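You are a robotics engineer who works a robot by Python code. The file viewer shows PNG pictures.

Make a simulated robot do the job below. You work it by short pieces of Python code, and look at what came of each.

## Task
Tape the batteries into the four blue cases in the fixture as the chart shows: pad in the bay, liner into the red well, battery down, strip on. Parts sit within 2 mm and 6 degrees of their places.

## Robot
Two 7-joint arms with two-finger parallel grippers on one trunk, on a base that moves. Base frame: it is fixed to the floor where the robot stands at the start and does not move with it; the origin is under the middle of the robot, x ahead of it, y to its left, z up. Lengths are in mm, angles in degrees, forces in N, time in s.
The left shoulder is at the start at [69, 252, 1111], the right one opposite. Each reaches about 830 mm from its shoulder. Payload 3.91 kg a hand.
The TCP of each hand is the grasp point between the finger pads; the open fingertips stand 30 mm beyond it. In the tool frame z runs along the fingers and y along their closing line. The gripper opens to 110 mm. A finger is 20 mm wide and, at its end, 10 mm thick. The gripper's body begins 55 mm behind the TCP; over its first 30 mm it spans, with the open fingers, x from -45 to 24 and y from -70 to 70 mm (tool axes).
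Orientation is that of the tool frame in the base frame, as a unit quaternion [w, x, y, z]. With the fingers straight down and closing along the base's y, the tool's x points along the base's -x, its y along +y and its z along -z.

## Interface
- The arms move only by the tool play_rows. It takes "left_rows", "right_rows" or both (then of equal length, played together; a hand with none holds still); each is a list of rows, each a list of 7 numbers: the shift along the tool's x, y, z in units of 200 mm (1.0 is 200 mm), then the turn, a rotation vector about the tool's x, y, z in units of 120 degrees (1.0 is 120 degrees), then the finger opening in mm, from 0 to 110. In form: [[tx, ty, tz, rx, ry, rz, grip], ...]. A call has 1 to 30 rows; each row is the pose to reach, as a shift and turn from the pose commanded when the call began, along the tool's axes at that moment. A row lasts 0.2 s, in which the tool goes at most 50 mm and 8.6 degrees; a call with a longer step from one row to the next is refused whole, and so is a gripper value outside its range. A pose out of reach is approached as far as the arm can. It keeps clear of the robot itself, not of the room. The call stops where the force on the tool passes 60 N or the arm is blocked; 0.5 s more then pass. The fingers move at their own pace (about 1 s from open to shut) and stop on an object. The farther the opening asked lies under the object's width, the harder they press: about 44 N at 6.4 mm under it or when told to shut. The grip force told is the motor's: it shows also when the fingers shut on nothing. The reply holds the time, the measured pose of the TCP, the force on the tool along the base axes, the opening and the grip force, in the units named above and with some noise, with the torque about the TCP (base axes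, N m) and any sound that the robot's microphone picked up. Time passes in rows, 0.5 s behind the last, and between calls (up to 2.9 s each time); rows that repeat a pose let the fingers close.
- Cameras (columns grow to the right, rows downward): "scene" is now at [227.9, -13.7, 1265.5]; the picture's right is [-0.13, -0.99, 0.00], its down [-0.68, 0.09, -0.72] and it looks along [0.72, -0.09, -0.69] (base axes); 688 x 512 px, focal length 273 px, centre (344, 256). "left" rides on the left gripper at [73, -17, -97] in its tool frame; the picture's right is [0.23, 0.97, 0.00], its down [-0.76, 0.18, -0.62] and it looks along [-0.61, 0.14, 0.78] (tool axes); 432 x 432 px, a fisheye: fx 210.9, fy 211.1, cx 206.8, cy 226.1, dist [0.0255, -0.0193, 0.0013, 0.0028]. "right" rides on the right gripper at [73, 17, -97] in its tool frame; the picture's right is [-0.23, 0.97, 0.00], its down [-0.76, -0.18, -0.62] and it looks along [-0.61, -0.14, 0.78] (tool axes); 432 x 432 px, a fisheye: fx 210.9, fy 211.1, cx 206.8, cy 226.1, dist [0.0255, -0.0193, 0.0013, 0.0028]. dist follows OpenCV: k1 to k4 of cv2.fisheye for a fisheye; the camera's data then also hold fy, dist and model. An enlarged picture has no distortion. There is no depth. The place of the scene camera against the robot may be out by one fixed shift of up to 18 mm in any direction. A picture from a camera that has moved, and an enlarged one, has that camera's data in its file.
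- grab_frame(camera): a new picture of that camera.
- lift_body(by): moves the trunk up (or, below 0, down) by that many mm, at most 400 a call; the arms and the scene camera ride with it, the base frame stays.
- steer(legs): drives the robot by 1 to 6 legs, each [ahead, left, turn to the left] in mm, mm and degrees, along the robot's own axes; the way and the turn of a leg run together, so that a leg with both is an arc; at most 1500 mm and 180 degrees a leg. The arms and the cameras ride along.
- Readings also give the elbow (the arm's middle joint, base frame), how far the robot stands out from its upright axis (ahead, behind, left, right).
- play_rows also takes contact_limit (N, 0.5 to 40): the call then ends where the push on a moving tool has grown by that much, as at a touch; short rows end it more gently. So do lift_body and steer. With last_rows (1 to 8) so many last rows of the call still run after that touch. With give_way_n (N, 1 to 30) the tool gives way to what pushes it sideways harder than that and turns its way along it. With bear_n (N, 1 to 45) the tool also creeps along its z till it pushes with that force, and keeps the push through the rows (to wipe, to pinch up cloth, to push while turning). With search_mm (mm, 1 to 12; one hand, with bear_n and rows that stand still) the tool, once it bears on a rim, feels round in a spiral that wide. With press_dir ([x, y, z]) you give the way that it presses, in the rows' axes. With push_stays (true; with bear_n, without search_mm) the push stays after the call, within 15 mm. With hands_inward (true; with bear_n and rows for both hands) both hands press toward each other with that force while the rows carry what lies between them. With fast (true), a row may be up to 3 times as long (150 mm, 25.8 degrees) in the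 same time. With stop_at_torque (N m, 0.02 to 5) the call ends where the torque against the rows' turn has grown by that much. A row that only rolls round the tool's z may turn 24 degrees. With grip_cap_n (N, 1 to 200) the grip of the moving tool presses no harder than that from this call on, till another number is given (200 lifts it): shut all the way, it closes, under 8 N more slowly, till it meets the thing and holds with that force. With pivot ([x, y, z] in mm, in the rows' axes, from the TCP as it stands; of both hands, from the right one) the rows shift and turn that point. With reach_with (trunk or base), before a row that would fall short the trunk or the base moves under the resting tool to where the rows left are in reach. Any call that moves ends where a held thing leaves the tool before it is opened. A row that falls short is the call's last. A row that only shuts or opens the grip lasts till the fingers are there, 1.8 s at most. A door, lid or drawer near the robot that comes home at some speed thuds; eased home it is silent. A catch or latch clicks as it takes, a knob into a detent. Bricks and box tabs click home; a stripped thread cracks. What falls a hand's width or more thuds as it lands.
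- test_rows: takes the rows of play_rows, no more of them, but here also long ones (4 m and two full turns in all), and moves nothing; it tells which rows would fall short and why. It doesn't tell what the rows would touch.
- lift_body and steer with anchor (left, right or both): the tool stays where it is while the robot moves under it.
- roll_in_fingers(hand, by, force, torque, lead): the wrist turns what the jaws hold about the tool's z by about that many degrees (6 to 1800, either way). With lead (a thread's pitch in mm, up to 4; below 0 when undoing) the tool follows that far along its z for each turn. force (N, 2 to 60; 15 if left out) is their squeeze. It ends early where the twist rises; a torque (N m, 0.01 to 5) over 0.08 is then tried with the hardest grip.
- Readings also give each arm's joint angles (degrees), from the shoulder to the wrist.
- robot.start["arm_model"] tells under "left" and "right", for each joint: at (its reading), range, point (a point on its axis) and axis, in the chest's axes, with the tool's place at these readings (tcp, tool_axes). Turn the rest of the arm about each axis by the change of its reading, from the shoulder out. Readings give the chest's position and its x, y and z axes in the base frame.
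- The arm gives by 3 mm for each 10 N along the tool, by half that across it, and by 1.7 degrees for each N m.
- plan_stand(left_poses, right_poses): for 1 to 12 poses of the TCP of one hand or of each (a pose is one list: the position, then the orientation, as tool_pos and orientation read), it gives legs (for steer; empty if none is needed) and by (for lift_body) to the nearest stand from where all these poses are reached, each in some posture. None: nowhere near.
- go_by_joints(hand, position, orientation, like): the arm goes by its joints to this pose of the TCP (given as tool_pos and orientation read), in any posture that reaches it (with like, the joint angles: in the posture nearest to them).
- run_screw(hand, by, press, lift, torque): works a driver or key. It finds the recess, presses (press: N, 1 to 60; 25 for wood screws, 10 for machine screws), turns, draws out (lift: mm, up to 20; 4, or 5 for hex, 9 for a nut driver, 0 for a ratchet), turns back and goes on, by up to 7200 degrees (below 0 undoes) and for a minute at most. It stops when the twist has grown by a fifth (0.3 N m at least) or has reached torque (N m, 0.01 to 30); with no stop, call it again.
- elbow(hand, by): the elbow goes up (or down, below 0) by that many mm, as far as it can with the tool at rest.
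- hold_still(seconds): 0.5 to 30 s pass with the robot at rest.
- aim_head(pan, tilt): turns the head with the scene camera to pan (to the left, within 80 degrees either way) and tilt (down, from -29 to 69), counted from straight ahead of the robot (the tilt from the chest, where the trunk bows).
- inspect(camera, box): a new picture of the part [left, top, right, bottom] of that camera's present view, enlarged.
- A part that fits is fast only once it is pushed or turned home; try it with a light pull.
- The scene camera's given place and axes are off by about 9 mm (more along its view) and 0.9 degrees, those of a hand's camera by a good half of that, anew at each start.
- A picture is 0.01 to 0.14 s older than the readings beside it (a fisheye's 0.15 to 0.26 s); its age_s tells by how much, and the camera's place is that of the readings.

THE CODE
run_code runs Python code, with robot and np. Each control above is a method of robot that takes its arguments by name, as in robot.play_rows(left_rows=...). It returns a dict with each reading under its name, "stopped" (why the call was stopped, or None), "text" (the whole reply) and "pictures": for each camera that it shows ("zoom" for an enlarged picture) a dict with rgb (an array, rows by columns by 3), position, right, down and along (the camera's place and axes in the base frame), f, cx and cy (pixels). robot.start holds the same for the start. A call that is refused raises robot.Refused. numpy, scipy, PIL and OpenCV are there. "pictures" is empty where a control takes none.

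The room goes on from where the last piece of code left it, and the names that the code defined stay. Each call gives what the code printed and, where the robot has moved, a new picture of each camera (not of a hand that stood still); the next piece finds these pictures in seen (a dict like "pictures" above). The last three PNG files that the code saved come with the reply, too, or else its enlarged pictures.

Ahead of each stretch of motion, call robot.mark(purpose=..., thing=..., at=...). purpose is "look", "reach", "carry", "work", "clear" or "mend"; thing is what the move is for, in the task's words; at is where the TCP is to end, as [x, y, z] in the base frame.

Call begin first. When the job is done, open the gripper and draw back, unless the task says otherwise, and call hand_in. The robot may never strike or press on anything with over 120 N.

Request:
begin()

```text
The code runs in /workdir/runs/start0.
clock: 0.0
left_tool_pos: [500.5, 227.7, 1128.4]
left_orientation: [-0.001, -0.001, 1.0, 0.0]
left_ft_force: [-0.5, 0.1, 0.1]
left_ft_torque: [0.0, 0.03, -0.01]
left_gripper_width: 110.0
left_grasp_force: 0.0
left_joint angles: [136.3, 41.5, -78.1, 94.5, -74.2, 111.7, -122.4]
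left_elbow: [325.1, 452.2, 1196.0]
right_tool_pos: [406.8, -146.7, 1108.5]
right_orientation: [-0.001, -0.001, 1.0, 0.0]
right_ft_force: [0.3, 0.9, -0.3]
right_ft_torque: [0.0, 0.06, -0.02]
right_gripper_width: 109.8
right_grasp_force: 0.0
right_joint angles: [125.9, 34.3, -63.1, 113.8, -70.9, 115.2, -94.8]
right_elbow: [353.6, -417.0, 1160.6]
trunk travel left (down, up): [-375.0, 139.0]
robot x, y, heading: [0.1, 3.8, 0.1]
stands out: [551.0, 300.0, 524.0, 491.0]
chest position: [51.7, 1.4, 1120.7]
chest axes: [[0.8749, 0.0, -0.4843], [0.0, 1.0, 0.0], [0.4843, 0.0, 0.8749]]
head pan, tilt: [-7.5, 43.6]
at 0 s; pictures: scene, right, left
```

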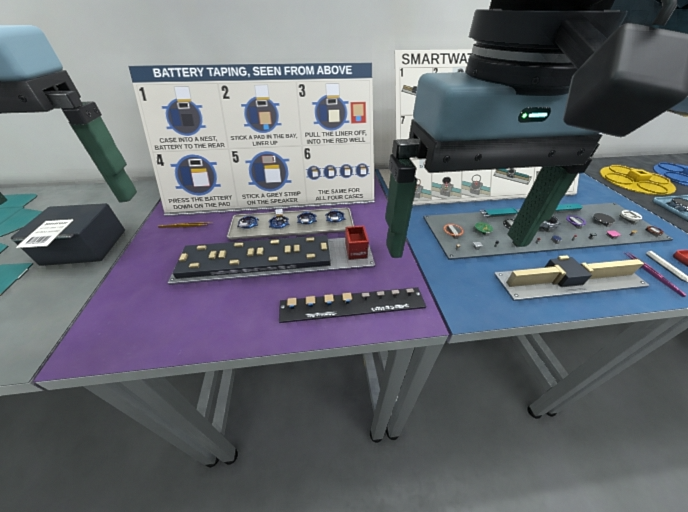

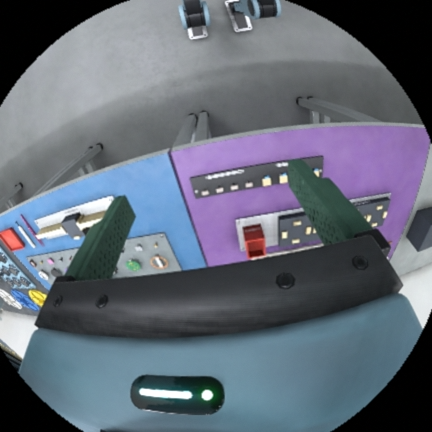

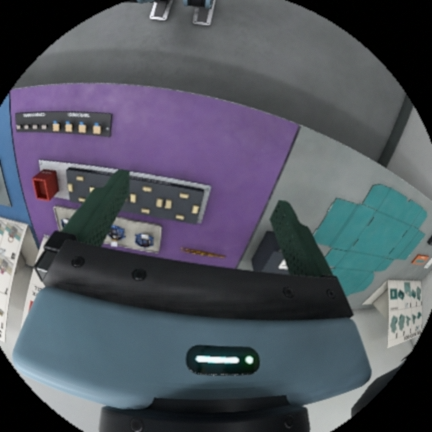

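```python
import numpy as np, cv2
from PIL import Image
print(robot.start.keys())
for k,v in robot.start['pictures'].items():
    print(k,{a:b for a,b in v.items() if a!='rgb'})
r=robot.inspect(camera='scene',box=[125,55,385,220])
print(r['text'])
z=r['pictures']['zoom']; print(z['rgb'].shape,{a:b for a,b in z.items() if a!='rgb'})
r=robot.inspect(camera='scene',box=[160,195,385,295])
r=robot.inspect(camera='scene',box=[270,270,435,335])
```

```text
dict_keys(['stopped', 'text', 'clock', 'left_tool_pos', 'left_orientation', 'left_ft_force', 'left_ft_torque', 'left_gripper_width', 'left_grasp_force', 'left_joint angles', 'left_elbow', 'right_tool_pos', 'right_orientation', 'right_ft_force', 'right_ft_torque', 'right_gripper_width', 'right_grasp_force', 'right_joint angles', 'right_elbow', 'trunk travel left (down, up)', 'robot x, y, heading', 'stands out', 'chest position', 'chest axes', 'head pan, tilt', 'pictures', 'arm_model'])
scene {'position': array([ 227.9,  -13.7, 1265.5]), 'right': array([-0.1306, -0.9914,  0.    ]), 'down': array([-0.6833,  0.09  , -0.7246]), 'along': array([ 0.7184, -0.0946, -0.6892]), 'f': 272.6, 'cx': 344.0, 'cy': 256.0, 'age_s': 0.037}
right {'position': array([ 333.9, -129. , 1205.7]), 'right': array([ 2.285e-01,  9.735e-01, -1.000e-04]), 'down': array([ 0.7615, -0.1788,  0.623 ]), 'along': array([ 0.6065, -0.1425, -0.7822]), 'f': 210.9, 'cx': 206.8, 'cy': 226.1, 'fy': 211.1, 'dist': array([ 0.0255, -0.0193,  0.0013,  0.0028]), 'model': 'fisheye', 'age_s': 0.202}
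left {'position': array([ 427.9,  213.2, 1225.4]), 'right': array([-2.287e-01,  9.734e-01, -5.000e-04]), 'down': array([0.7622, 0.1795, 0.622 ]), 'along': array([ 0.6056,  0.1419, -0.783 ]), 'f': 210.9, 'cx': 206.8, 'cy': 226.1, 'fy': 211.1, 'dist': array([ 0.0255, -0.0193,  0.0013,  0.0028]), 'model': 'fisheye', 'age_s': 0.217}
2.65 times; it has an f, cx and cy of its own
(512, 688, 3) {'position': array([ 227.9,  -13.7, 1265.5]), 'right': array([-0.1306, -0.9914,  0.    ]), 'down': array([-0.6833,  0.09  , -0.7246]), 'along': array([ 0.7184, -0.0946, -0.6892]), 'f': 721.4, 'cx': 579.5, 'cy': 569.6, 'age_s': 0.037}
at 0 s; pictures: 002_zoom.png, 003_zoom.png, 004_zoom.png
```

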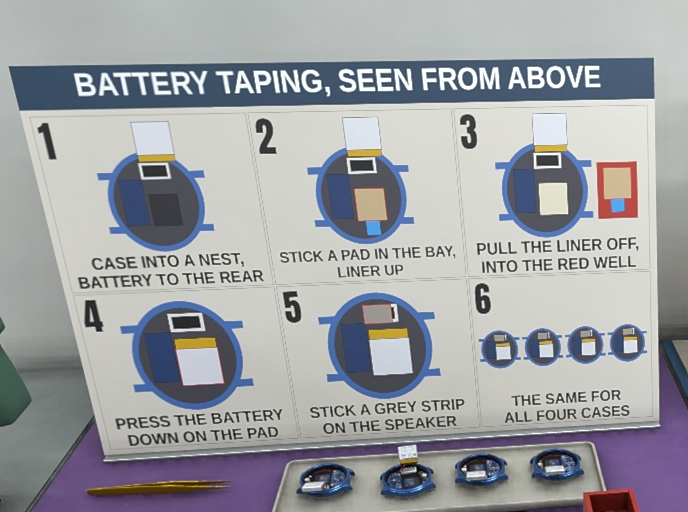

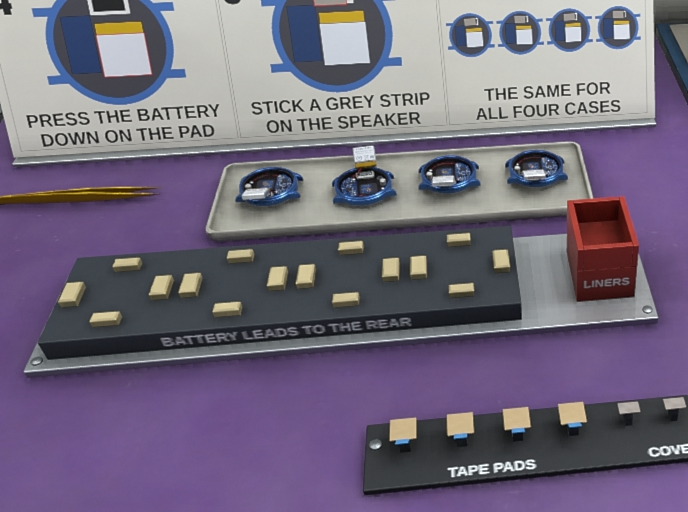

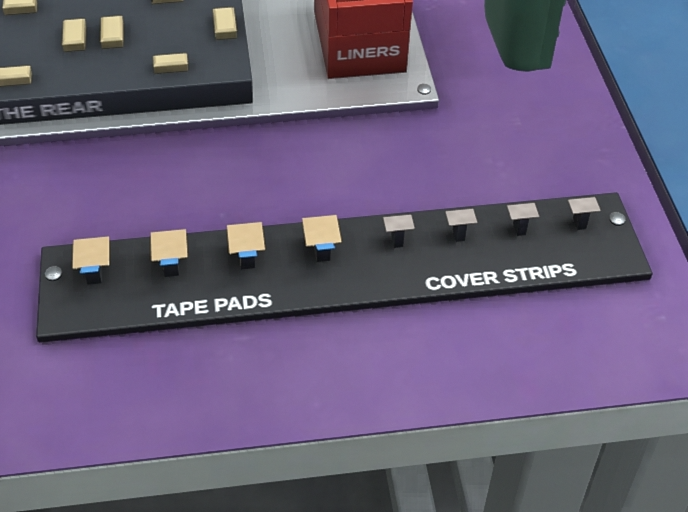

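```python
r=robot.inspect(camera='scene',box=[230,200,295,240])
r=robot.inspect(camera='scene',box=[290,200,355,240])
r=robot.inspect(camera='scene',box=[280,285,360,320])
```

```text
at 0 s; pictures: 005_zoom.png, 006_zoom.png, 007_zoom.png
```

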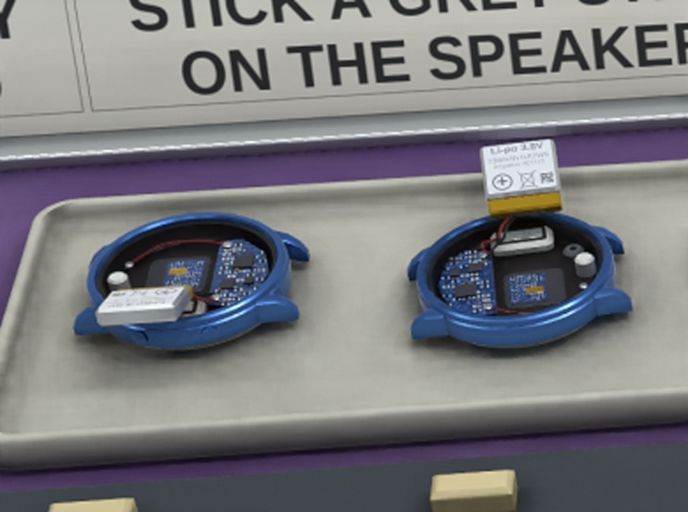

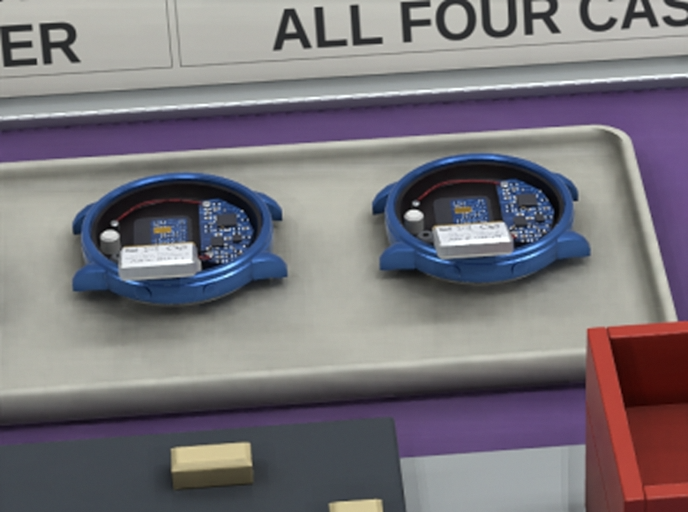

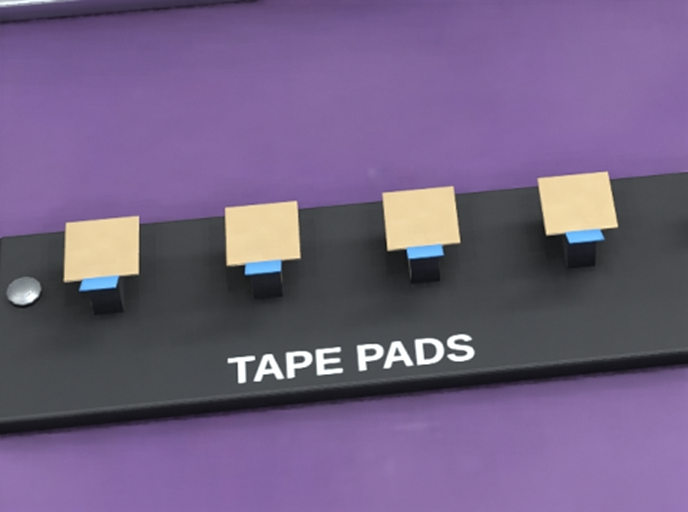

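```python
r=robot.inspect(camera='scene',box=[150,80,265,150])
r=robot.inspect(camera='scene',box=[260,80,375,150])
r=robot.inspect(camera='scene',box=[165,140,300,210])
```

```text
at 0 s; pictures: 008_zoom.png, 009_zoom.png, 010_zoom.png
```

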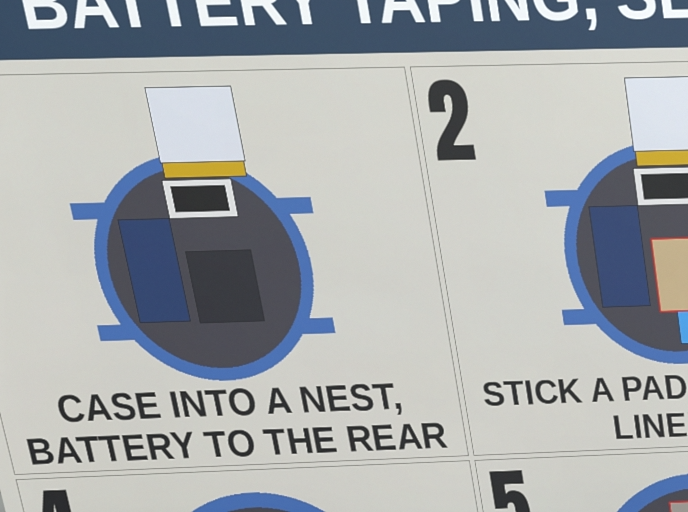

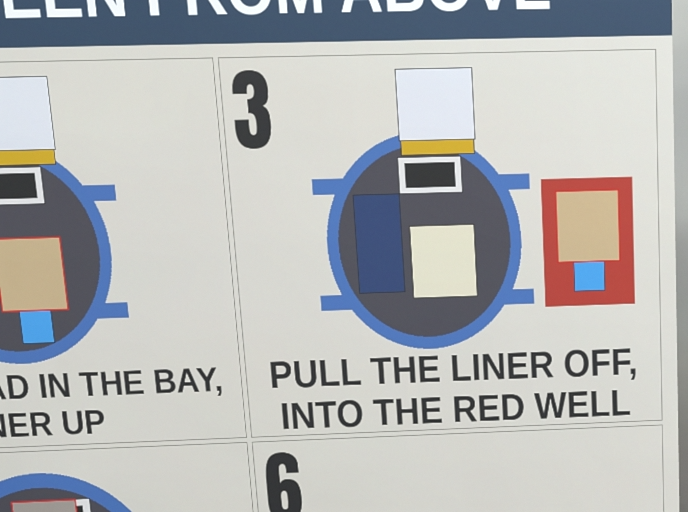

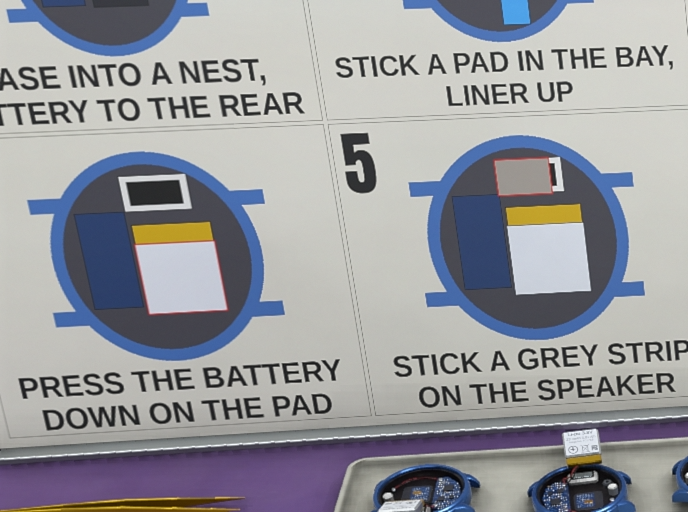

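```python
Z={}
def zoom(cam,box,name=None):
    r=robot.inspect(camera=cam,box=[int(b) for b in box])
    z=r['pictures']['zoom']
    if name: Z[name]=z
    return z
zl1=zoom('left',[10,100,130,150],'l_card')
zl2=zoom('left',[30,150,230,270],'l_fix')
zr1=zoom('right',[180,145,340,265],'r_card')
for z in (zl1,zl2,zr1): print(z['rgb'].shape,{a:b for a,b in z.items() if a!='rgb'})
print(robot.start['arm_model'])
```

```text
(432, 432, 3) {'position': array([ 427.9,  213.2, 1225.4]), 'right': array([-2.287e-01,  9.734e-01, -5.000e-04]), 'down': array([0.7622, 0.1795, 0.622 ]), 'along': array([ 0.6056,  0.1419, -0.783 ]), 'f': 348.1, 'cx': 570.1, 'cy': 466.7, 'age_s': 0.217}
(432, 432, 3) {'position': array([ 427.9,  213.2, 1225.4]), 'right': array([-2.287e-01,  9.734e-01, -5.000e-04]), 'down': array([0.7622, 0.1795, 0.622 ]), 'along': array([ 0.6056,  0.1419, -0.783 ]), 'f': 337.2, 'cx': 393.0, 'cy': 253.6, 'age_s': 0.217}
(432, 432, 3) {'position': array([ 333.9, -129. , 1205.7]), 'right': array([ 2.285e-01,  9.735e-01, -1.000e-04]), 'down': array([ 0.7615, -0.1788,  0.623 ]), 'along': array([ 0.6065, -0.1425, -0.7822]), 'f': 478.5, 'cx': 63.9, 'cy': 276.4, 'age_s': 0.202}
{'left': {'at': [136.26, 41.49, -78.09, 94.55, -74.18, 111.74, -122.42], 'range': [[-66.0, 170.0], [-23.0, 147.0], [-147.0, 147.0], [2.0, 144.0], [-164.0, 164.0], [-115.0, 115.0], [-172.0, 172.0]], 'point': [[20.0, 182.0, 0.0], [20.0, 252.0, 0.0], [71.7, 318.1, 54.0], [201.3, 450.5, 198.4], [242.8, 391.5, 271.7], [296.5, 227.9, 390.0], [323.1, 227.9, 341.9]], 'axis': [[0.0, -1.0, 0.0], [-0.7225, 0.0, 0.6914], [-0.5179, -0.6624, -0.5412], [0.8015, -0.1546, -0.5777], [-0.257, 0.7832, -0.5662], [0.738, 0.5372, 0.4082], [-0.4843, 0.0005, 0.8749]], 'slides': [False, False, False, False, False, False, False],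 'tcp': [388.5, 227.8, 223.8], 'tool_axes': [[-0.8749, -0.0014, -0.4843], [-0.0009, 1.0, -0.0011], [0.4843, -0.0005, -0.8749]]}, 'right': {'at': [125.86, 34.3, -63.15, 113.83, -70.89, 115.16, -94.78], 'range': [[-66.0, 170.0], [-23.0, 147.0], [-147.0, 147.0], [2.0, 144.0], [-164.0, 164.0], [-115.0, 115.0], [-172.0, 172.0]], 'point': [[20.0, -182.0, 0.0], [20.0, -252.0, 0.0], [86.8, -308.3, 48.3], [247.1, -417.4, 180.9], [253.5, -335.3, 242.3], [224.2, -146.9, 327.7], [250.9, -146.9, 279.6]], 'axis': [[0.0, -1.0, 0.0], [0.5858, 0.0, -0.8104], [0.6695, -0.5635, 0.484], [-0.7289, -0.3731, 0.5739], [-0.1399, 0.9019, 0.4087], [-0.8719, 0.0835, -0.4826], [0.4843, 0.0001, -0.8749]], 'slides': [False, False, False, False, False, False, False], 'tcp': [316.3, -146.9, 161.5], 'tool_axes': [[-0.8749, 0.0001, -0.4843], [0.0001, 1.0, 0.0002], [0.4843, 0.0001, -0.8749]]}}
at 0 s; pictures: 011_zoom.png, 012_zoom.png, 013_zoom.png
```

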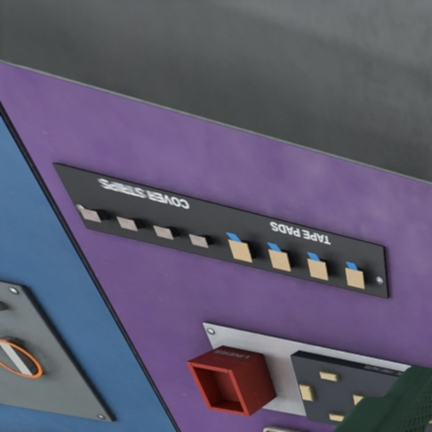

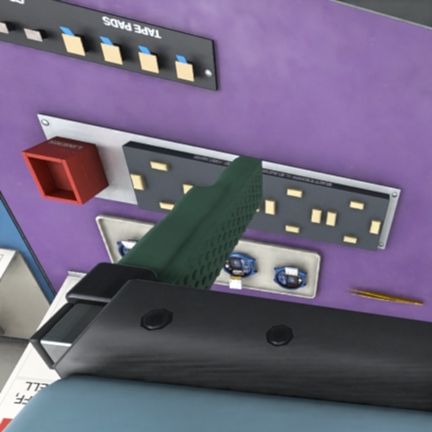

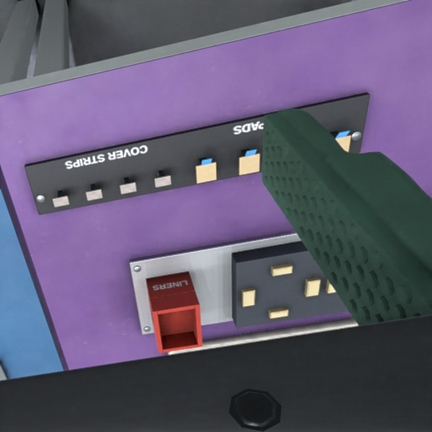

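```python
def ray(p,u,v):
    if p.get('model')=='fisheye':
        K=np.array([[p['f'],0,p['cx']],[0,p['fy'],p['cy']],[0,0,1.]])
        x,y=cv2.fisheye.undistortPoints(np.array([[[u,v]]],float),K,np.array(p['dist'],float))[0,0]
    else:
        x=(u-p['cx'])/p['f']; y=(v-p['cy'])/p['f']
    d=x*np.array(p['right'])+y*np.array(p['down'])+np.array(p['along'])
    return np.array(p['position'],float),d/np.linalg.norm(d)
def tri(obs):
    A=np.zeros((3,3));b=np.zeros(3);R=[ray(*o) for o in obs]
    for o,d in R:
        M=np.eye(3)-np.outer(d,d);A+=M;b+=M@o
    X=np.linalg.solve(A,b)
    return X,[round(float(np.linalg.norm(np.cross(X-o,d))),1) for o,d in R]
def onz(p,u,v,z):
    o,d=ray(p,u,v);return o+d*(z-o[2])/d[2]
def proj(p,X):
    d=np.array(X,float)-p['position']
    c=np.array([d@p['right'],d@p['down'],d@p['along']])
    if p.get('model')=='fisheye':
        K=np.array([[p['f'],0,p['cx']],[0,p['fy'],p['cy']],[0,0,1.]])
        return cv2.fisheye.projectPoints(c.reshape(1,1,3),np.zeros(3),np.zeros(3),K,np.array(p['dist'],float))[0][0,0]
    return np.array([p['cx']+p['f']*c[0]/c[2],p['cy']+p['f']*c[1]/c[2]])
np.set_printoptions(precision=2,suppress=True)
zs2=zoom('scene',[160,195,385,295],'s_fix')
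zs3=zoom('scene',[270,270,435,335],'s_card')
print('card screw L',tri([(zs3,53,273),(zl1,380,281),(zr1,358,135)]))
print('card screw R',tri([(zs3,617,218),(zl1,80,207),(zr1,40,199)]))
print('fix screw FR',tri([(zs3,424,90),(zl1,211,331),(zr1,137,268)]))
print('fix screw FL',tri([(zs2,37,361),(zl2,395,194)]))
print('pad4',tri([(zs3,322,229),(zl1,240,251),(zr1,206,172)]))
print('pad1',tri([(zs3,91,252),(zl1,355,278)]))
print('strip1',tri([(zs3,398,223),(zl1,199,241),(zr1,164,181)]))
print('strip4',tri([(zs3,583,206),(zl1,91,215),(zr1,60,201)]))
print('block R',tri([(zs2,501,258),(zl2,138,182),(zr1,248,298)]))
print('block L',tri([(zs2,72,292),(zl2,375,227)]))
print('case1',tri([(zs2,268,186),(zl2,290,279)]))
print('batt2',tri([(zs2,364,155),(zl2,236,285)]))
```

```text
card screw L (array([529.58,  55.73, 859.7 ]), [3.8, 4.6, 7.8])
card screw R (array([ 532.29, -195.9 ,  850.67]), [4.7, 3.4, 7.7])
fix screw FR (array([ 622.99, -125.05,  852.6 ]), [5.0, 2.6, 7.5])
fix screw FL (array([605.4 , 258.25, 885.09]), [1.6, 1.6])
pad4 (array([531.29, -59.9 , 866.55]), [4.6, 4.0, 8.5])
pad1 (array([531.96,  39.21, 874.7 ]), [0.5, 0.5])
strip1 (array([531.61, -93.1 , 865.42]), [4.2, 4.0, 8.0])
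strip4 (array([ 533.03, -178.39,  861.08]), [4.7, 3.9, 8.3])
block R (array([662.66, -28.65, 875.64]), [6.2, 0.9, 7.1])
block L (array([643.73, 242.59, 903.25]), [0.1, 0.1])
case1 (array([776.87, 145.2 , 876.75]), [1.4, 1.4])
batt2 (array([802.33,  72.03, 881.16]), [1.9, 1.9])
at 0 s; pictures: 014_zoom.png, 015_zoom.png
```

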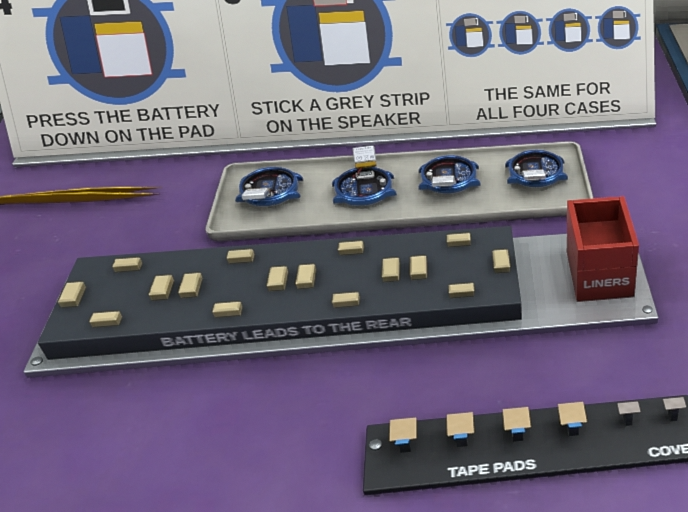

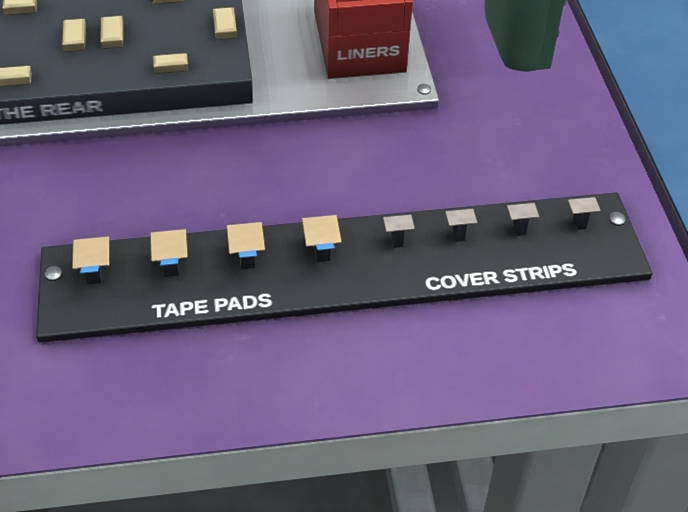

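```python
f1=zoom('scene',[350,190,465,275],'f1')
f2=zoom('scene',[475,180,590,265],'f2')
f3=zoom('scene',[65,130,180,215],'f3')
for z in (f1,f2,f3): print({a:b for a,b in z.items() if a in('f','cx','cy')})
S=robot.start
for nm,z,h,sy in (('f1',f1,'right',1),('f2',f2,'right',-1),('f3',f3,'left',-1)):
    T=np.array(S[h+'_tool_pos'])
    print(nm,[proj(z,T+[dx,sy*dy,-30]).round(0).tolist() for dx in(-10,10) for dy in (55,65)])
```

```text
{'f': 1630.9, 'cx': -35.9, 'cy': 396.6}
{'f': 1630.9, 'cx': -783.7, 'cy': 456.4}
{'f': 1630.9, 'cx': 1669.1, 'cy': 755.5}
f1 [[314.0, 479.0], [252.0, 485.0], [280.0, 393.0], [221.0, 398.0]]
f2 [[216.0, 476.0], [273.0, 470.0], [150.0, 396.0], [204.0, 391.0]]
f3 [[421.0, 519.0], [481.0, 514.0], [466.0, 456.0], [523.0, 452.0]]
at 0 s; pictures: 016_zoom.png, 017_zoom.png, 018_zoom.png
```

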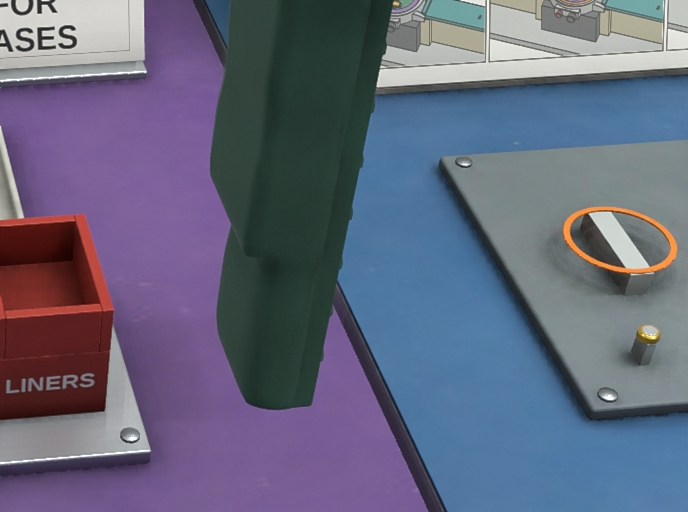

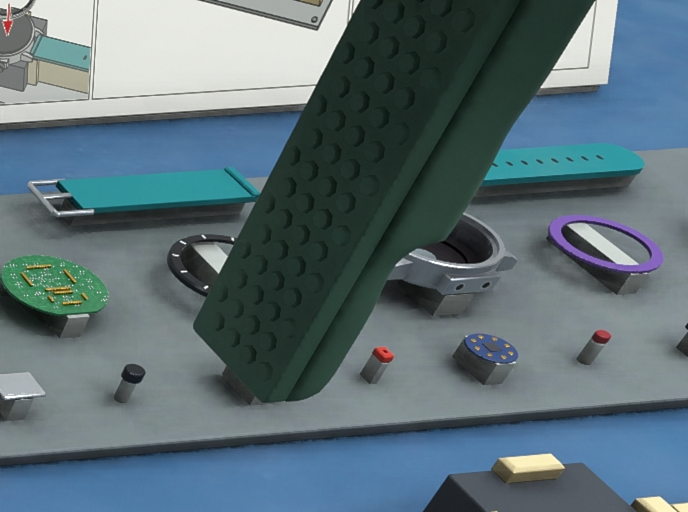

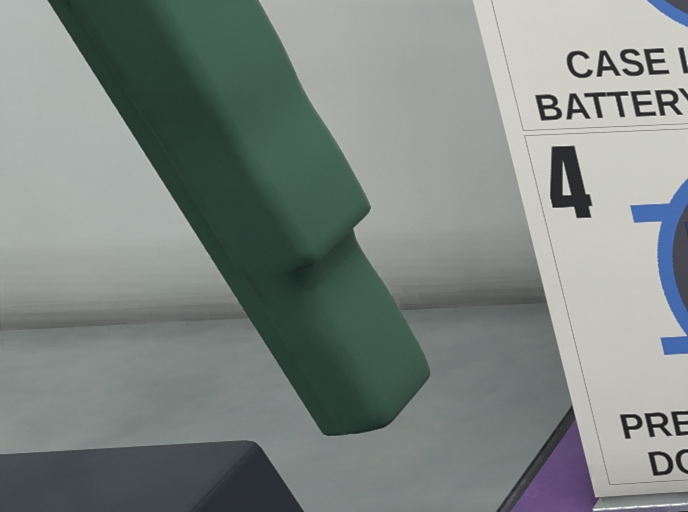

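```python
g1=zoom('right',[85,180,157,252],'g1')
g2=zoom('right',[270,145,342,217],'g2')
T=np.array(S['right_tool_pos'])
for nm,z,sy in (('g1',g1,-1),('g2',g2,1)):
    print(nm,{a:b for a,b in z.items() if a in('f','cx','cy')},[proj(z,T+[dx,sy*dy,-30]).round(0).tolist() for dx in(-10,10) for dy in (55,65)])
```

```text
g1 {'f': 1035.1, 'cx': 680.9, 'cy': 272.9} [[287.0, 145.0], [223.0, 158.0], [346.0, 253.0], [287.0, 264.0]]
g2 {'f': 906.8, 'cx': -279.7, 'cy': 449.2} [[68.0, 189.0], [139.0, 173.0], [67.0, 306.0], [132.0, 293.0]]
at 0 s; pictures: 019_zoom.png, 020_zoom.png
```

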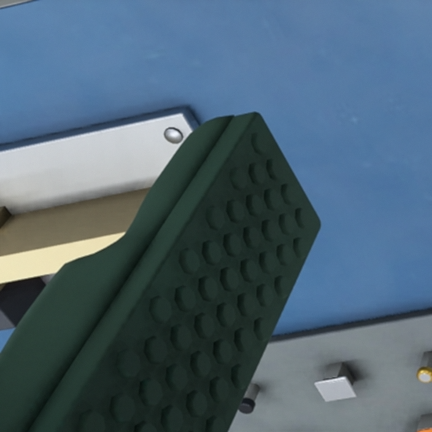

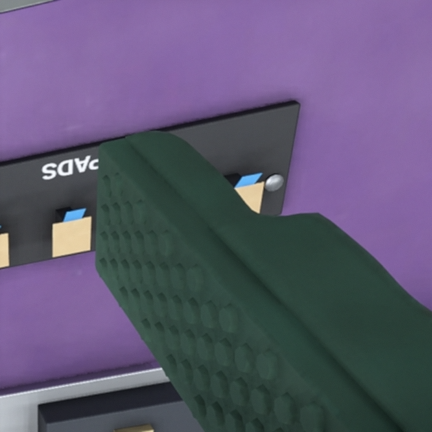

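```python
g3=zoom('left',[80,155,152,227],'g3')
g4=zoom('left',[255,185,327,257],'g4')
T=np.array(S['left_tool_pos'])
for nm,z,sy in (('g3',g3,-1),('g4',g4,1)):
    print(nm,{a:b for a,b in z.items() if a in('f','cx','cy')},[proj(z,T+[dx,sy*dy,-30]).round(0).tolist() for dx in(-10,10) for dy in (55,65)])
```

```text
g3 {'f': 970.0, 'cx': 689.5, 'cy': 406.4} [[294.0, 122.0], [217.0, 106.0], [296.0, 249.0], [226.0, 235.0]]
g4 {'f': 1047.4, 'cx': -243.3, 'cy': 245.1} [[137.0, 111.0], [202.0, 125.0], [78.0, 222.0], [138.0, 234.0]]
at 0 s; pictures: 021_zoom.png, 022_zoom.png
```

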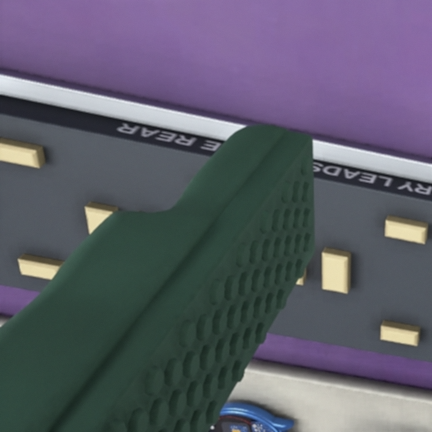

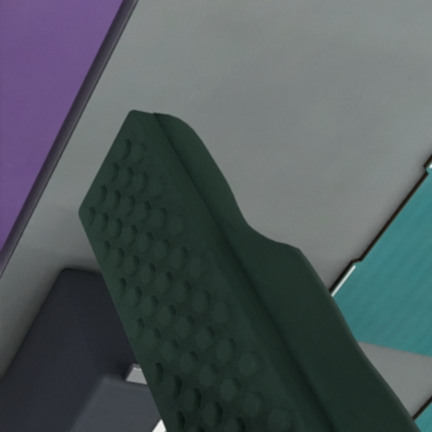

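```python
for i in range(4):
    r=robot.grab_frame(camera='left')
    print(r['pictures']['left']['position'], r['pictures']['left']['along'], r.get('left_tool_pos'))
print(r['text'], r.keys())
qd=[0,0,1,0]; q180=[0,1,0,0]
def P(x,y,z,q=qd): return [x,y,z]+list(q)
for name,kw in (('R all',dict(right_poses=[P(780,145,895),P(780,-75,895),P(650,210,910),P(650,0,910),P(530,40,900),P(530,-180,900),P(780,145,960),P(650,210,910,q180),P(780,145,895,q180)])),
               ('L all',dict(left_poses=[P(780,145,895),P(780,-75,895),P(650,210,910),P(650,0,910),P(530,40,900),P(530,-180,900),P(780,145,960),P(650,210,910,q180),P(780,-75,895,q180)]))):
    r=robot.plan_stand(**kw); print(name,r['text'])
```

```text
[ 427.9  213.2 1225.4] [ 0.61  0.14 -0.78] None
[ 427.9  213.2 1225.4] [ 0.61  0.14 -0.78] None
[ 427.9  213.2 1225.4] [ 0.61  0.14 -0.78] None
[ 427.9  213.2 1225.4] [ 0.61  0.14 -0.78] None
taken dict_keys(['stopped', 'text', 'taken', 'pictures'])
R all legs: [[225.0, 225.0, 0.0]]
by: -200.0
L all legs: [[150.0, -150.0, 0.0], [0.0, 0.0, -15.0]]
by: -200.0
at 0 s; pictures: scene
```

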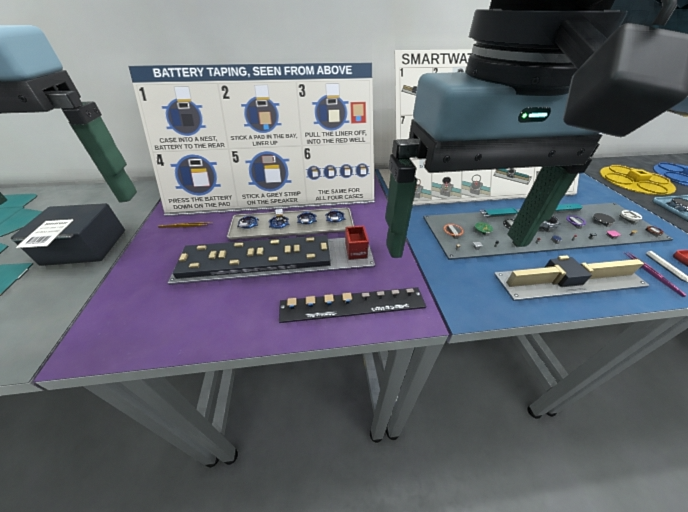

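```python
from scipy.spatial.transform import Rotation as Rot
from scipy.optimize import least_squares
def q2R(q): return Rot.from_quat([q[1],q[2],q[3],q[0]]).as_matrix()
def R2q(R):
    q=Rot.from_matrix(R).as_quat(); return [q[3],q[0],q[1],q[2]]
def camR(p):
    M=np.array([p['right'],p['down'],p['along']]).T
    U,_,Vt=np.linalg.svd(M); return U@Vt
def corr(p,c):
    R=camR(p); R2=R@Rot.from_rotvec(np.radians(c[3:6])).as_matrix()
    q=dict(p); q['position']=np.array(p['position'])+R@c[:3]
    q['right'],q['down'],q['along']=R2.T; return q
TR=np.array(S['right_tool_pos']);TL=np.array(S['left_tool_pos'])
known=[('right',g1,258,112,TR+[-10,-55,-30]),('right',g1,322,222,TR+[10,-55,-30]),('right',g2,98,143,TR+[-10,55,-30]),('right',g2,96,268,TR+[10,55,-30]),
('left',g3,313,134,TL+[-10,-55,-30]),('left',g3,314,252,TL+[10,-55,-30]),('left',g4,130,110,TL+[-10,55,-30]),('left',g4,79,213,TL+[10,55,-30]),
('scene',f1,312,405,TR+[-10,55,-30]),('scene',f2,260,402,TR+[-10,-55,-30]),('scene',f2,193,326,TR+[10,-55,-30]),('scene',f3,323,434,TL+[-10,-55,-30])]
pts={'csL':[('scene',zs3,53,273),('left',zl1,380,281),('right',g2,274,182)],
'csR':[('scene',zs3,617,218),('left',zl1,80,207),('right',zr1,40,199)],
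'fsFR':[('scene',f1,130,436),('left',zl1,211,331),('right',zr1,137,268)],
'fsFL':[('scene',zs2,37,361),('left',zl2,395,194)],
'pad4':[('scene',zs3,322,229),('left',zl1,240,251),('right',zr1,206,172)],
'pad1':[('scene',zs3,91,252),('left',zl1,355,278)],
'st1':[('scene',zs3,398,223),('left',zl1,199,241),('right',zr1,164,181)],
'st4':[('scene',zs3,583,206),('left',zl1,91,215),('right',zr1,60,201)],
'bR':[('scene',zs2,501,258),('left',zl2,138,182),('right',zr1,248,298)],
'bL':[('scene',zs2,72,292),('left',zl2,375,227)],
'case1':[('scene',zs2,268,186),('left',zl2,290,279)],
'batt2':[('scene',zs2,364,155),('left',zl2,236,285)],
'osc':[('scene',f1,607,395),('left',zl1,14,290)],
}
del pts['osc']
names=list(pts); cams=['scene','left','right']
X0=np.array([tri([o[1:] for o in pts[n]])[0] for n in names])
def res(x):
    C={c:x[6*i:6*i+6] for i,c in enumerate(cams)}; X=dict(zip(names,x[18:].reshape(-1,3))); r=[]
    for c,p,u,v,Y in known: r+=list((proj(corr(p,C[c]),Y)-[u,v])/5)
    for n in names:
        for c,p,u,v in pts[n]: r+=list((proj(corr(p,C[c]),X[n])-[u,v])/1.0)
    for a,b in (('csL','csR'),('fsFR','fsFL'),('pad4','pad1'),('st1','st4'),('bR','bL')): r.append((X[a][2]-X[b][2])/0.2)
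    r+=list(C['scene'][:3]/12)+list(C['scene'][3:]/0.7)
    for c in('left','right'): r+=list(C[c][:3]/4)+list(C[c][3:]/0.4)
    return np.array(r)
sol=least_squares(res,np.r_[np.zeros(18),X0.ravel()])
CAL={c:sol.x[6*i:6*i+6] for i,c in enumerate(cams)}
print(CAL,sol.cost)
for n,X in zip(names,sol.x[18:].reshape(-1,3)): print(n,X)
print(res(sol.x)[:24]*5)
```

```text
{'scene': array([ 2.2 , 15.1 , 17.27,  0.82,  0.23, -0.12]), 'left': array([-1.19,  1.17, -4.59,  0.26,  0.03,  0.61]), 'right': array([-0.4 ,  2.86,  9.8 , -0.33,  0.11,  0.01])} 16.58038402341734
csL [530.93  50.06 854.35]
csR [ 528.64 -194.39  854.37]
fsFR [ 619.1  -126.92  854.26]
fsFL [622.22 261.39 854.28]
pad4 [530.03 -63.43 865.83]
pad1 [530.51  32.82 865.82]
st1 [529.96 -95.99 864.9 ]
st4 [ 529.14 -177.18  864.87]
bR [661.01 -33.1  873.98]
bL [662.68 244.54 873.99]
case1 [789.62 140.12 858.46]
batt2 [809.08  65.37 868.19]
[ 0.91 -4.13  2.63  3.78 -0.83 -1.98 -2.39  3.13 -0.36 -1.84  0.35  2.73
  1.14 -1.99 -3.57  3.11  5.34  1.89  1.09  2.56 -5.23 -1.13 -2.52 -1.99]
at 0 s; pictures: none, as the robot has not moved
```

```python
def C_(p,cam): return corr(p,CAL[cam])
def ortho(p,x0,x1,y0,y1,z,s=8):
    # top view: image up = +x, image right = -y
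    H=int((x1-x0)*s);W=int((y1-y0)*s)
    xs=x1-(np.arange(H)+.5)/s; ys=y1-(np.arange(W)+.5)/s
    X,Y=np.meshgrid(xs,ys,indexing='ij')
    D=np.stack([X,Y,np.full_like(X,z)],-1)-p['position']
    a=D@p['along']; u=p['cx']+p['f']*(D@p['right'])/a; v=p['cy']+p['f']*(D@p['down'])/a
    return cv2.remap(np.ascontiguousarray(p['rgb']),u.astype('f4'),v.astype('f4'),cv2.INTER_CUBIC)
sc=C_(zs2,'scene')
for n,(u,v) in dict(n1L=(72,292),n1R=(161,285),n1F=(105,317),n1B=(128,263),n2L=(191,283),n2R=(277,276),n2F=(228,308),n2B=(240,255),n3L=(306,274),n3R=(391,267),n3F=(346,298),n3B=(351,245),n4L=(418,265),n4R=(501,258),n4F=(461,288),n4B=(458,238)).items():
    print(n,onz(sc,u,v,874))
for n,(u,v) in dict(c1=(268,184),c2=(363,183),c3=(449,172),c4=(535,166)).items(): print(n,onz(sc,u,v,862))
print('chart foot',onz(sc,14,166,850),onz(sc,655,127,850))
s0=C_(S['pictures']['scene'],'scene')
print('table edge',onz(s0,37,381,850),onz(s0,448,335,850))
# chart top, assuming same y as the foot
for (u,v),(uf,vf) in (((129,67),(164,214)),((373,63),(374,203))):
    F=onz(s0,uf,vf,852); o,d=ray(s0,u,v); print('foot',F,'top',o+d*(F[1]-o[1])/d[1])
a=zoom('scene',[170,225,285,300],'nA'); b=zoom('scene',[265,210,380,290],'nB'); c=zoom('scene',[235,180,350,265],'cA')
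```

```text
n1L [663.03 244.77 874.  ]
n1R [662.67 189.29 874.  ]
n1F [636.32 217.53 874.  ]
n1B [688.21 216.01 874.  ]
n2L [662.19 170.27 874.  ]
n2R [662.07 115.3  874.  ]
n2F [634.85 142.52 874.  ]
n2B [687.2  142.72 874.  ]
n3L [661.67  96.49 874.  ]
n3R [661.63  40.73 874.  ]
n3F [634.71  68.88 874.  ]
n3B [688.43  68.49 874.  ]
n4L [661.39  22.79 874.  ]
n4R [661.52 -33.1  874.  ]
n4F [634.82  -4.87 874.  ]
n4B [686.72  -5.03 874.  ]
c1 [786.81 139.05 862.  ]
c2 [778.86  65.96 862.  ]
c3 [785.4   -0.96 862.  ]
c4 [785.13 -69.52 862.  ]
chart foot [856.51 353.8  850.  ] [ 849.26 -182.49  850.  ]
table edge [448.1  390.23 850.  ] [ 442.39 -216.04  850.  ]
foot [860.86 355.82 852.  ] top [1006.31  355.82 1139.16]
foot [ 845.33 -180.88  852.  ] top [ 965.12 -180.88 1144.79]
at 0 s; pictures: 030_zoom.png, 031_zoom.png, 032_zoom.png
```

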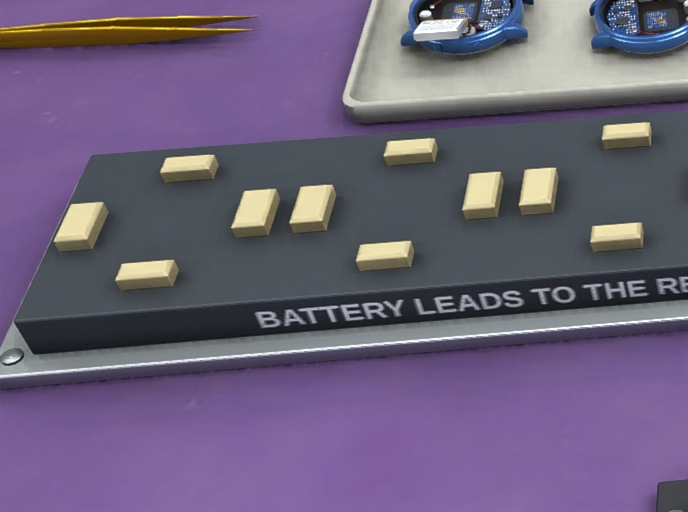

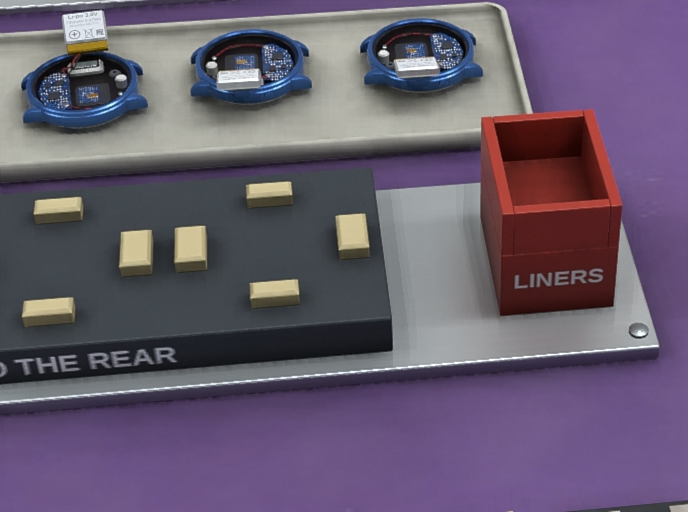

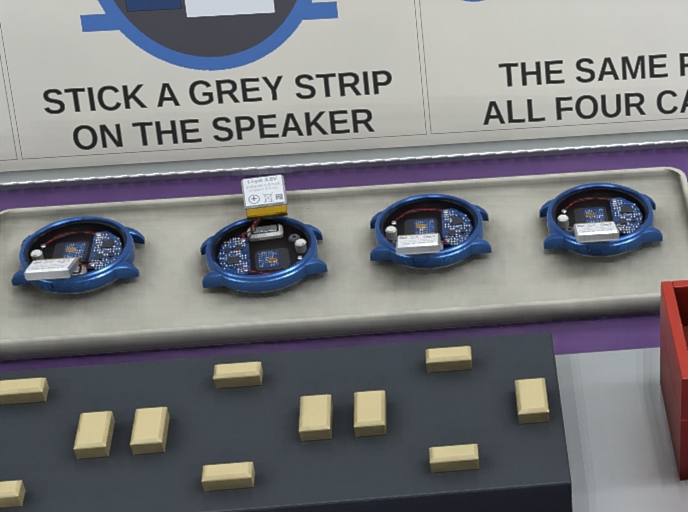

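```python
AM=S['arm_model']
def fk(hand,q):
    m=AM[hand];R=np.eye(3);t=np.zeros(3)
    for i in range(7):
        a=np.array(m['axis'][i]);a=a/np.linalg.norm(a);p=np.array(m['point'][i])
        Ri=Rot.from_rotvec(a*np.radians(q[i]-m['at'][i])).as_matrix()
        t=t+R@(p-Ri@p);R=R@Ri
        if i==2: el=R@np.array(m['point'][3])+t
    return R@np.array(m['tcp'])+t,R@np.array(m['tool_axes']).T,el
def Rdown(yaw=0,tilt=0):
    # yaw about base z; tilt about the tool's y
    return Rot.from_euler('z',yaw,degrees=True).as_matrix()@np.diag([-1.,1,-1])@Rot.from_euler('y',tilt,degrees=True).as_matrix()
CP=np.array(S['chest position']);CR=np.array(S['chest axes']).T
print(CR@fk('right',AM['right']['at'])[0]+CP, CR@fk('right',AM['right']['at'])[1])
def ik(hand,X,R,cp,cr,q0):
    lo,hi=np.array(AM[hand]['range']).T
    def r(q):
        p,Rr,_=fk(hand,q)
        return np.r_[(cr@p+cp-X),200*Rot.from_matrix((cr@Rr).T@R).as_rotvec(),0.6*((q-(lo+hi)/2)/((hi-lo)/2))**5]
    s=least_squares(r,np.clip(q0,lo+1,hi-1),bounds=(lo,hi))
    return s.x,np.linalg.norm(s.fun[:6]),np.min(np.minimum(s.x-lo,hi-s.x))
tg=[(787,139,890,0),(787,139,940,0),(785,-70,890,0),(662,217,905,0),(662,217,960,0),(662,-5,905,0),(530,33,900,0),(530,-177,900,0),(530,-177,960,0),(660,-95,940,0)]
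for hand,dx,dy in (('right',130,150),('right',170,150),('right',170,220),('left',130,-100),('left',170,-100),('left',130,0)):
    out=[]
    for x,y,z,w in tg:
        q,e,m=ik(hand,np.array([x,y,z]),Rdown(w),CP+[dx,dy,0],CR,np.array(AM[hand]['at']))
        out.append((round(e),round(m),round(q[6])))
    print(hand,dx,dy,out)
pr=C_(S['pictures']['right'],'right');pl=C_(S['pictures']['left'],'left')
print('wheels',onz(pr,197,36,0),onz(pr,242,28,0),onz(pl,160,18,0),onz(pl,203,22,0))
print('legs',onz(s0,212,463,0),onz(s0,232,460,0),onz(s0,377,438,0),onz(s0,393,436,0))
print('box',onz(s0,110,258,850),onz(s0,125,232,850),onz(s0,35,266,850))
```

```text
[ 406.65 -145.5  1108.81] [[-1.  0. -0.]
 [ 0.  1.  0.]
 [-0.  0. -1.]]
right 130 150 [(0, 14, -143), (0, 14, -143), (0, 26, -146), (0, 21, -110), (0, 21, -111), (0, 33, -118), (0, 21, -93), (0, 17, -125), (0, 17, -126), (0, 29, -128)]
right 170 150 [(0, 25, -129), (0, 25, -129), (0, 32, -138), (0, 24, -102), (0, 24, -103), (0, 33, -112), (0, 13, -85), (0, 9, -123), (0, 9, -123), (0, 29, -122)]
right 170 220 [(0, 32, -129), (0, 30, -130), (0, 26, -146), (0, 34, -102), (0, 31, -103), (0, 31, -120), (0, 8, -95), (0, 14, -138), (0, 14, -137), (0, 27, -132)]
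left 130 -100 [(0, 24, -148), (0, 23, -149), (0, 19, -141), (0, 30, -137), (0, 26, -137), (0, 33, -113), (0, 20, -94), (0, 24, -84), (0, 24, -86), (0, 32, -110)]
left 170 -100 [(0, 32, -140), (0, 29, -140), (0, 28, -128), (0, 30, -132), (0, 25, -133), (0, 33, -106), (0, 12, -87), (0, 23, -77), (0, 24, -78), (0, 33, -102)]
left 130 0 [(0, 31, -141), (0, 28, -142), (20, 0, -145), (0, 32, -124), (0, 28, -125), (0, 31, -110), (0, 30, -86), (0, 6, -88), (0, 7, -89), (0, 16, -111)]
wheels [  77.29 -118.24    0.  ] [ 74.58 115.6    0.  ] [  78.61 -108.66    0.  ] [ 70.42 119.09   0.  ]
legs [510.89 431.09   0.  ] [510.51 359.72   0.  ] [ 508.39 -188.61    0.  ] [ 506.74 -252.29   -0.  ]
box [706.88 412.88 850.  ] [797.39 421.79 850.  ] [700.77 551.25 850.  ]
at 0 s; pictures: none, as the robot has not moved
```

```python
for n,b in dict(A_c12=[230,190,295,240],A_c34=[290,190,355,240],A_pads=[278,280,360,325],A_strips=[350,275,428,320],A_well=[330,215,400,275]).items(): zoom('scene',b,n)
Z['A_nA']=a;Z['A_nB']=b if isinstance(b,dict) else zoom('scene',[265,210,380,290]);Z['A_cA']=c
ch=zoom('scene',[125,55,385,220],'A_chart')
p2=zoom('scene',[205,78,320,163]);p5=zoom('scene',[210,135,325,220]);p4=zoom('scene',[140,135,255,220]);p1=zoom('scene',[130,78,245,163])
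# chart plane from its corners (scene pixels of the enlarged chart)
src=np.array([[9,67],[654,58],[659,425],[104,457]],float)
n_src=(src-[ch['cx'],ch['cy']])/ch['f']
# metric rectification from the rectangle's vanishing directions
h=np.c_[n_src,np.ones(4)]
dx=np.cross(np.cross(h[0],h[1]),np.cross(h[3],h[2]));dy=np.cross(np.cross(h[0],h[3]),np.cross(h[1],h[2]))
dx/=np.linalg.norm(dx);dy/=np.linalg.norm(dy);dx*=np.sign(dx[0]);dy*=np.sign(dy[1])
print('angle',np.degrees(np.arccos(dx@dy)))
nn=np.cross(dx,dy);O=h[0]/(h[0]@nn);Wd=np.linalg.norm(h[1]/(h[1]@nn)-O)
def rect(p,u0,v0,w=0.3,N=900):
    s=np.arange(N)/N*w*Wd
    U,V=np.meshgrid(u0*Wd+s,v0*Wd+s)
    Pp=O+U[...,None]*dx+V[...,None]*dy
    return cv2.remap(p['rgb'],(p['cx']+p['f']*Pp[...,0]/Pp[...,2]).astype('f4'),(p['cy']+p['f']*Pp[...,1]/Pp[...,2]).astype('f4'),cv2.INTER_CUBIC)
Image.fromarray(rect(p2,0.35,0.06)).save('ch2.png');Image.fromarray(rect(p4,0.03,0.33)).save('ch4.png');Image.fromarray(rect(p5,0.35,0.33)).save('ch5.png')
```

```text
angle 89.91922231419255
at 0 s; pictures: ch2.png, ch4.png, ch5.png
```

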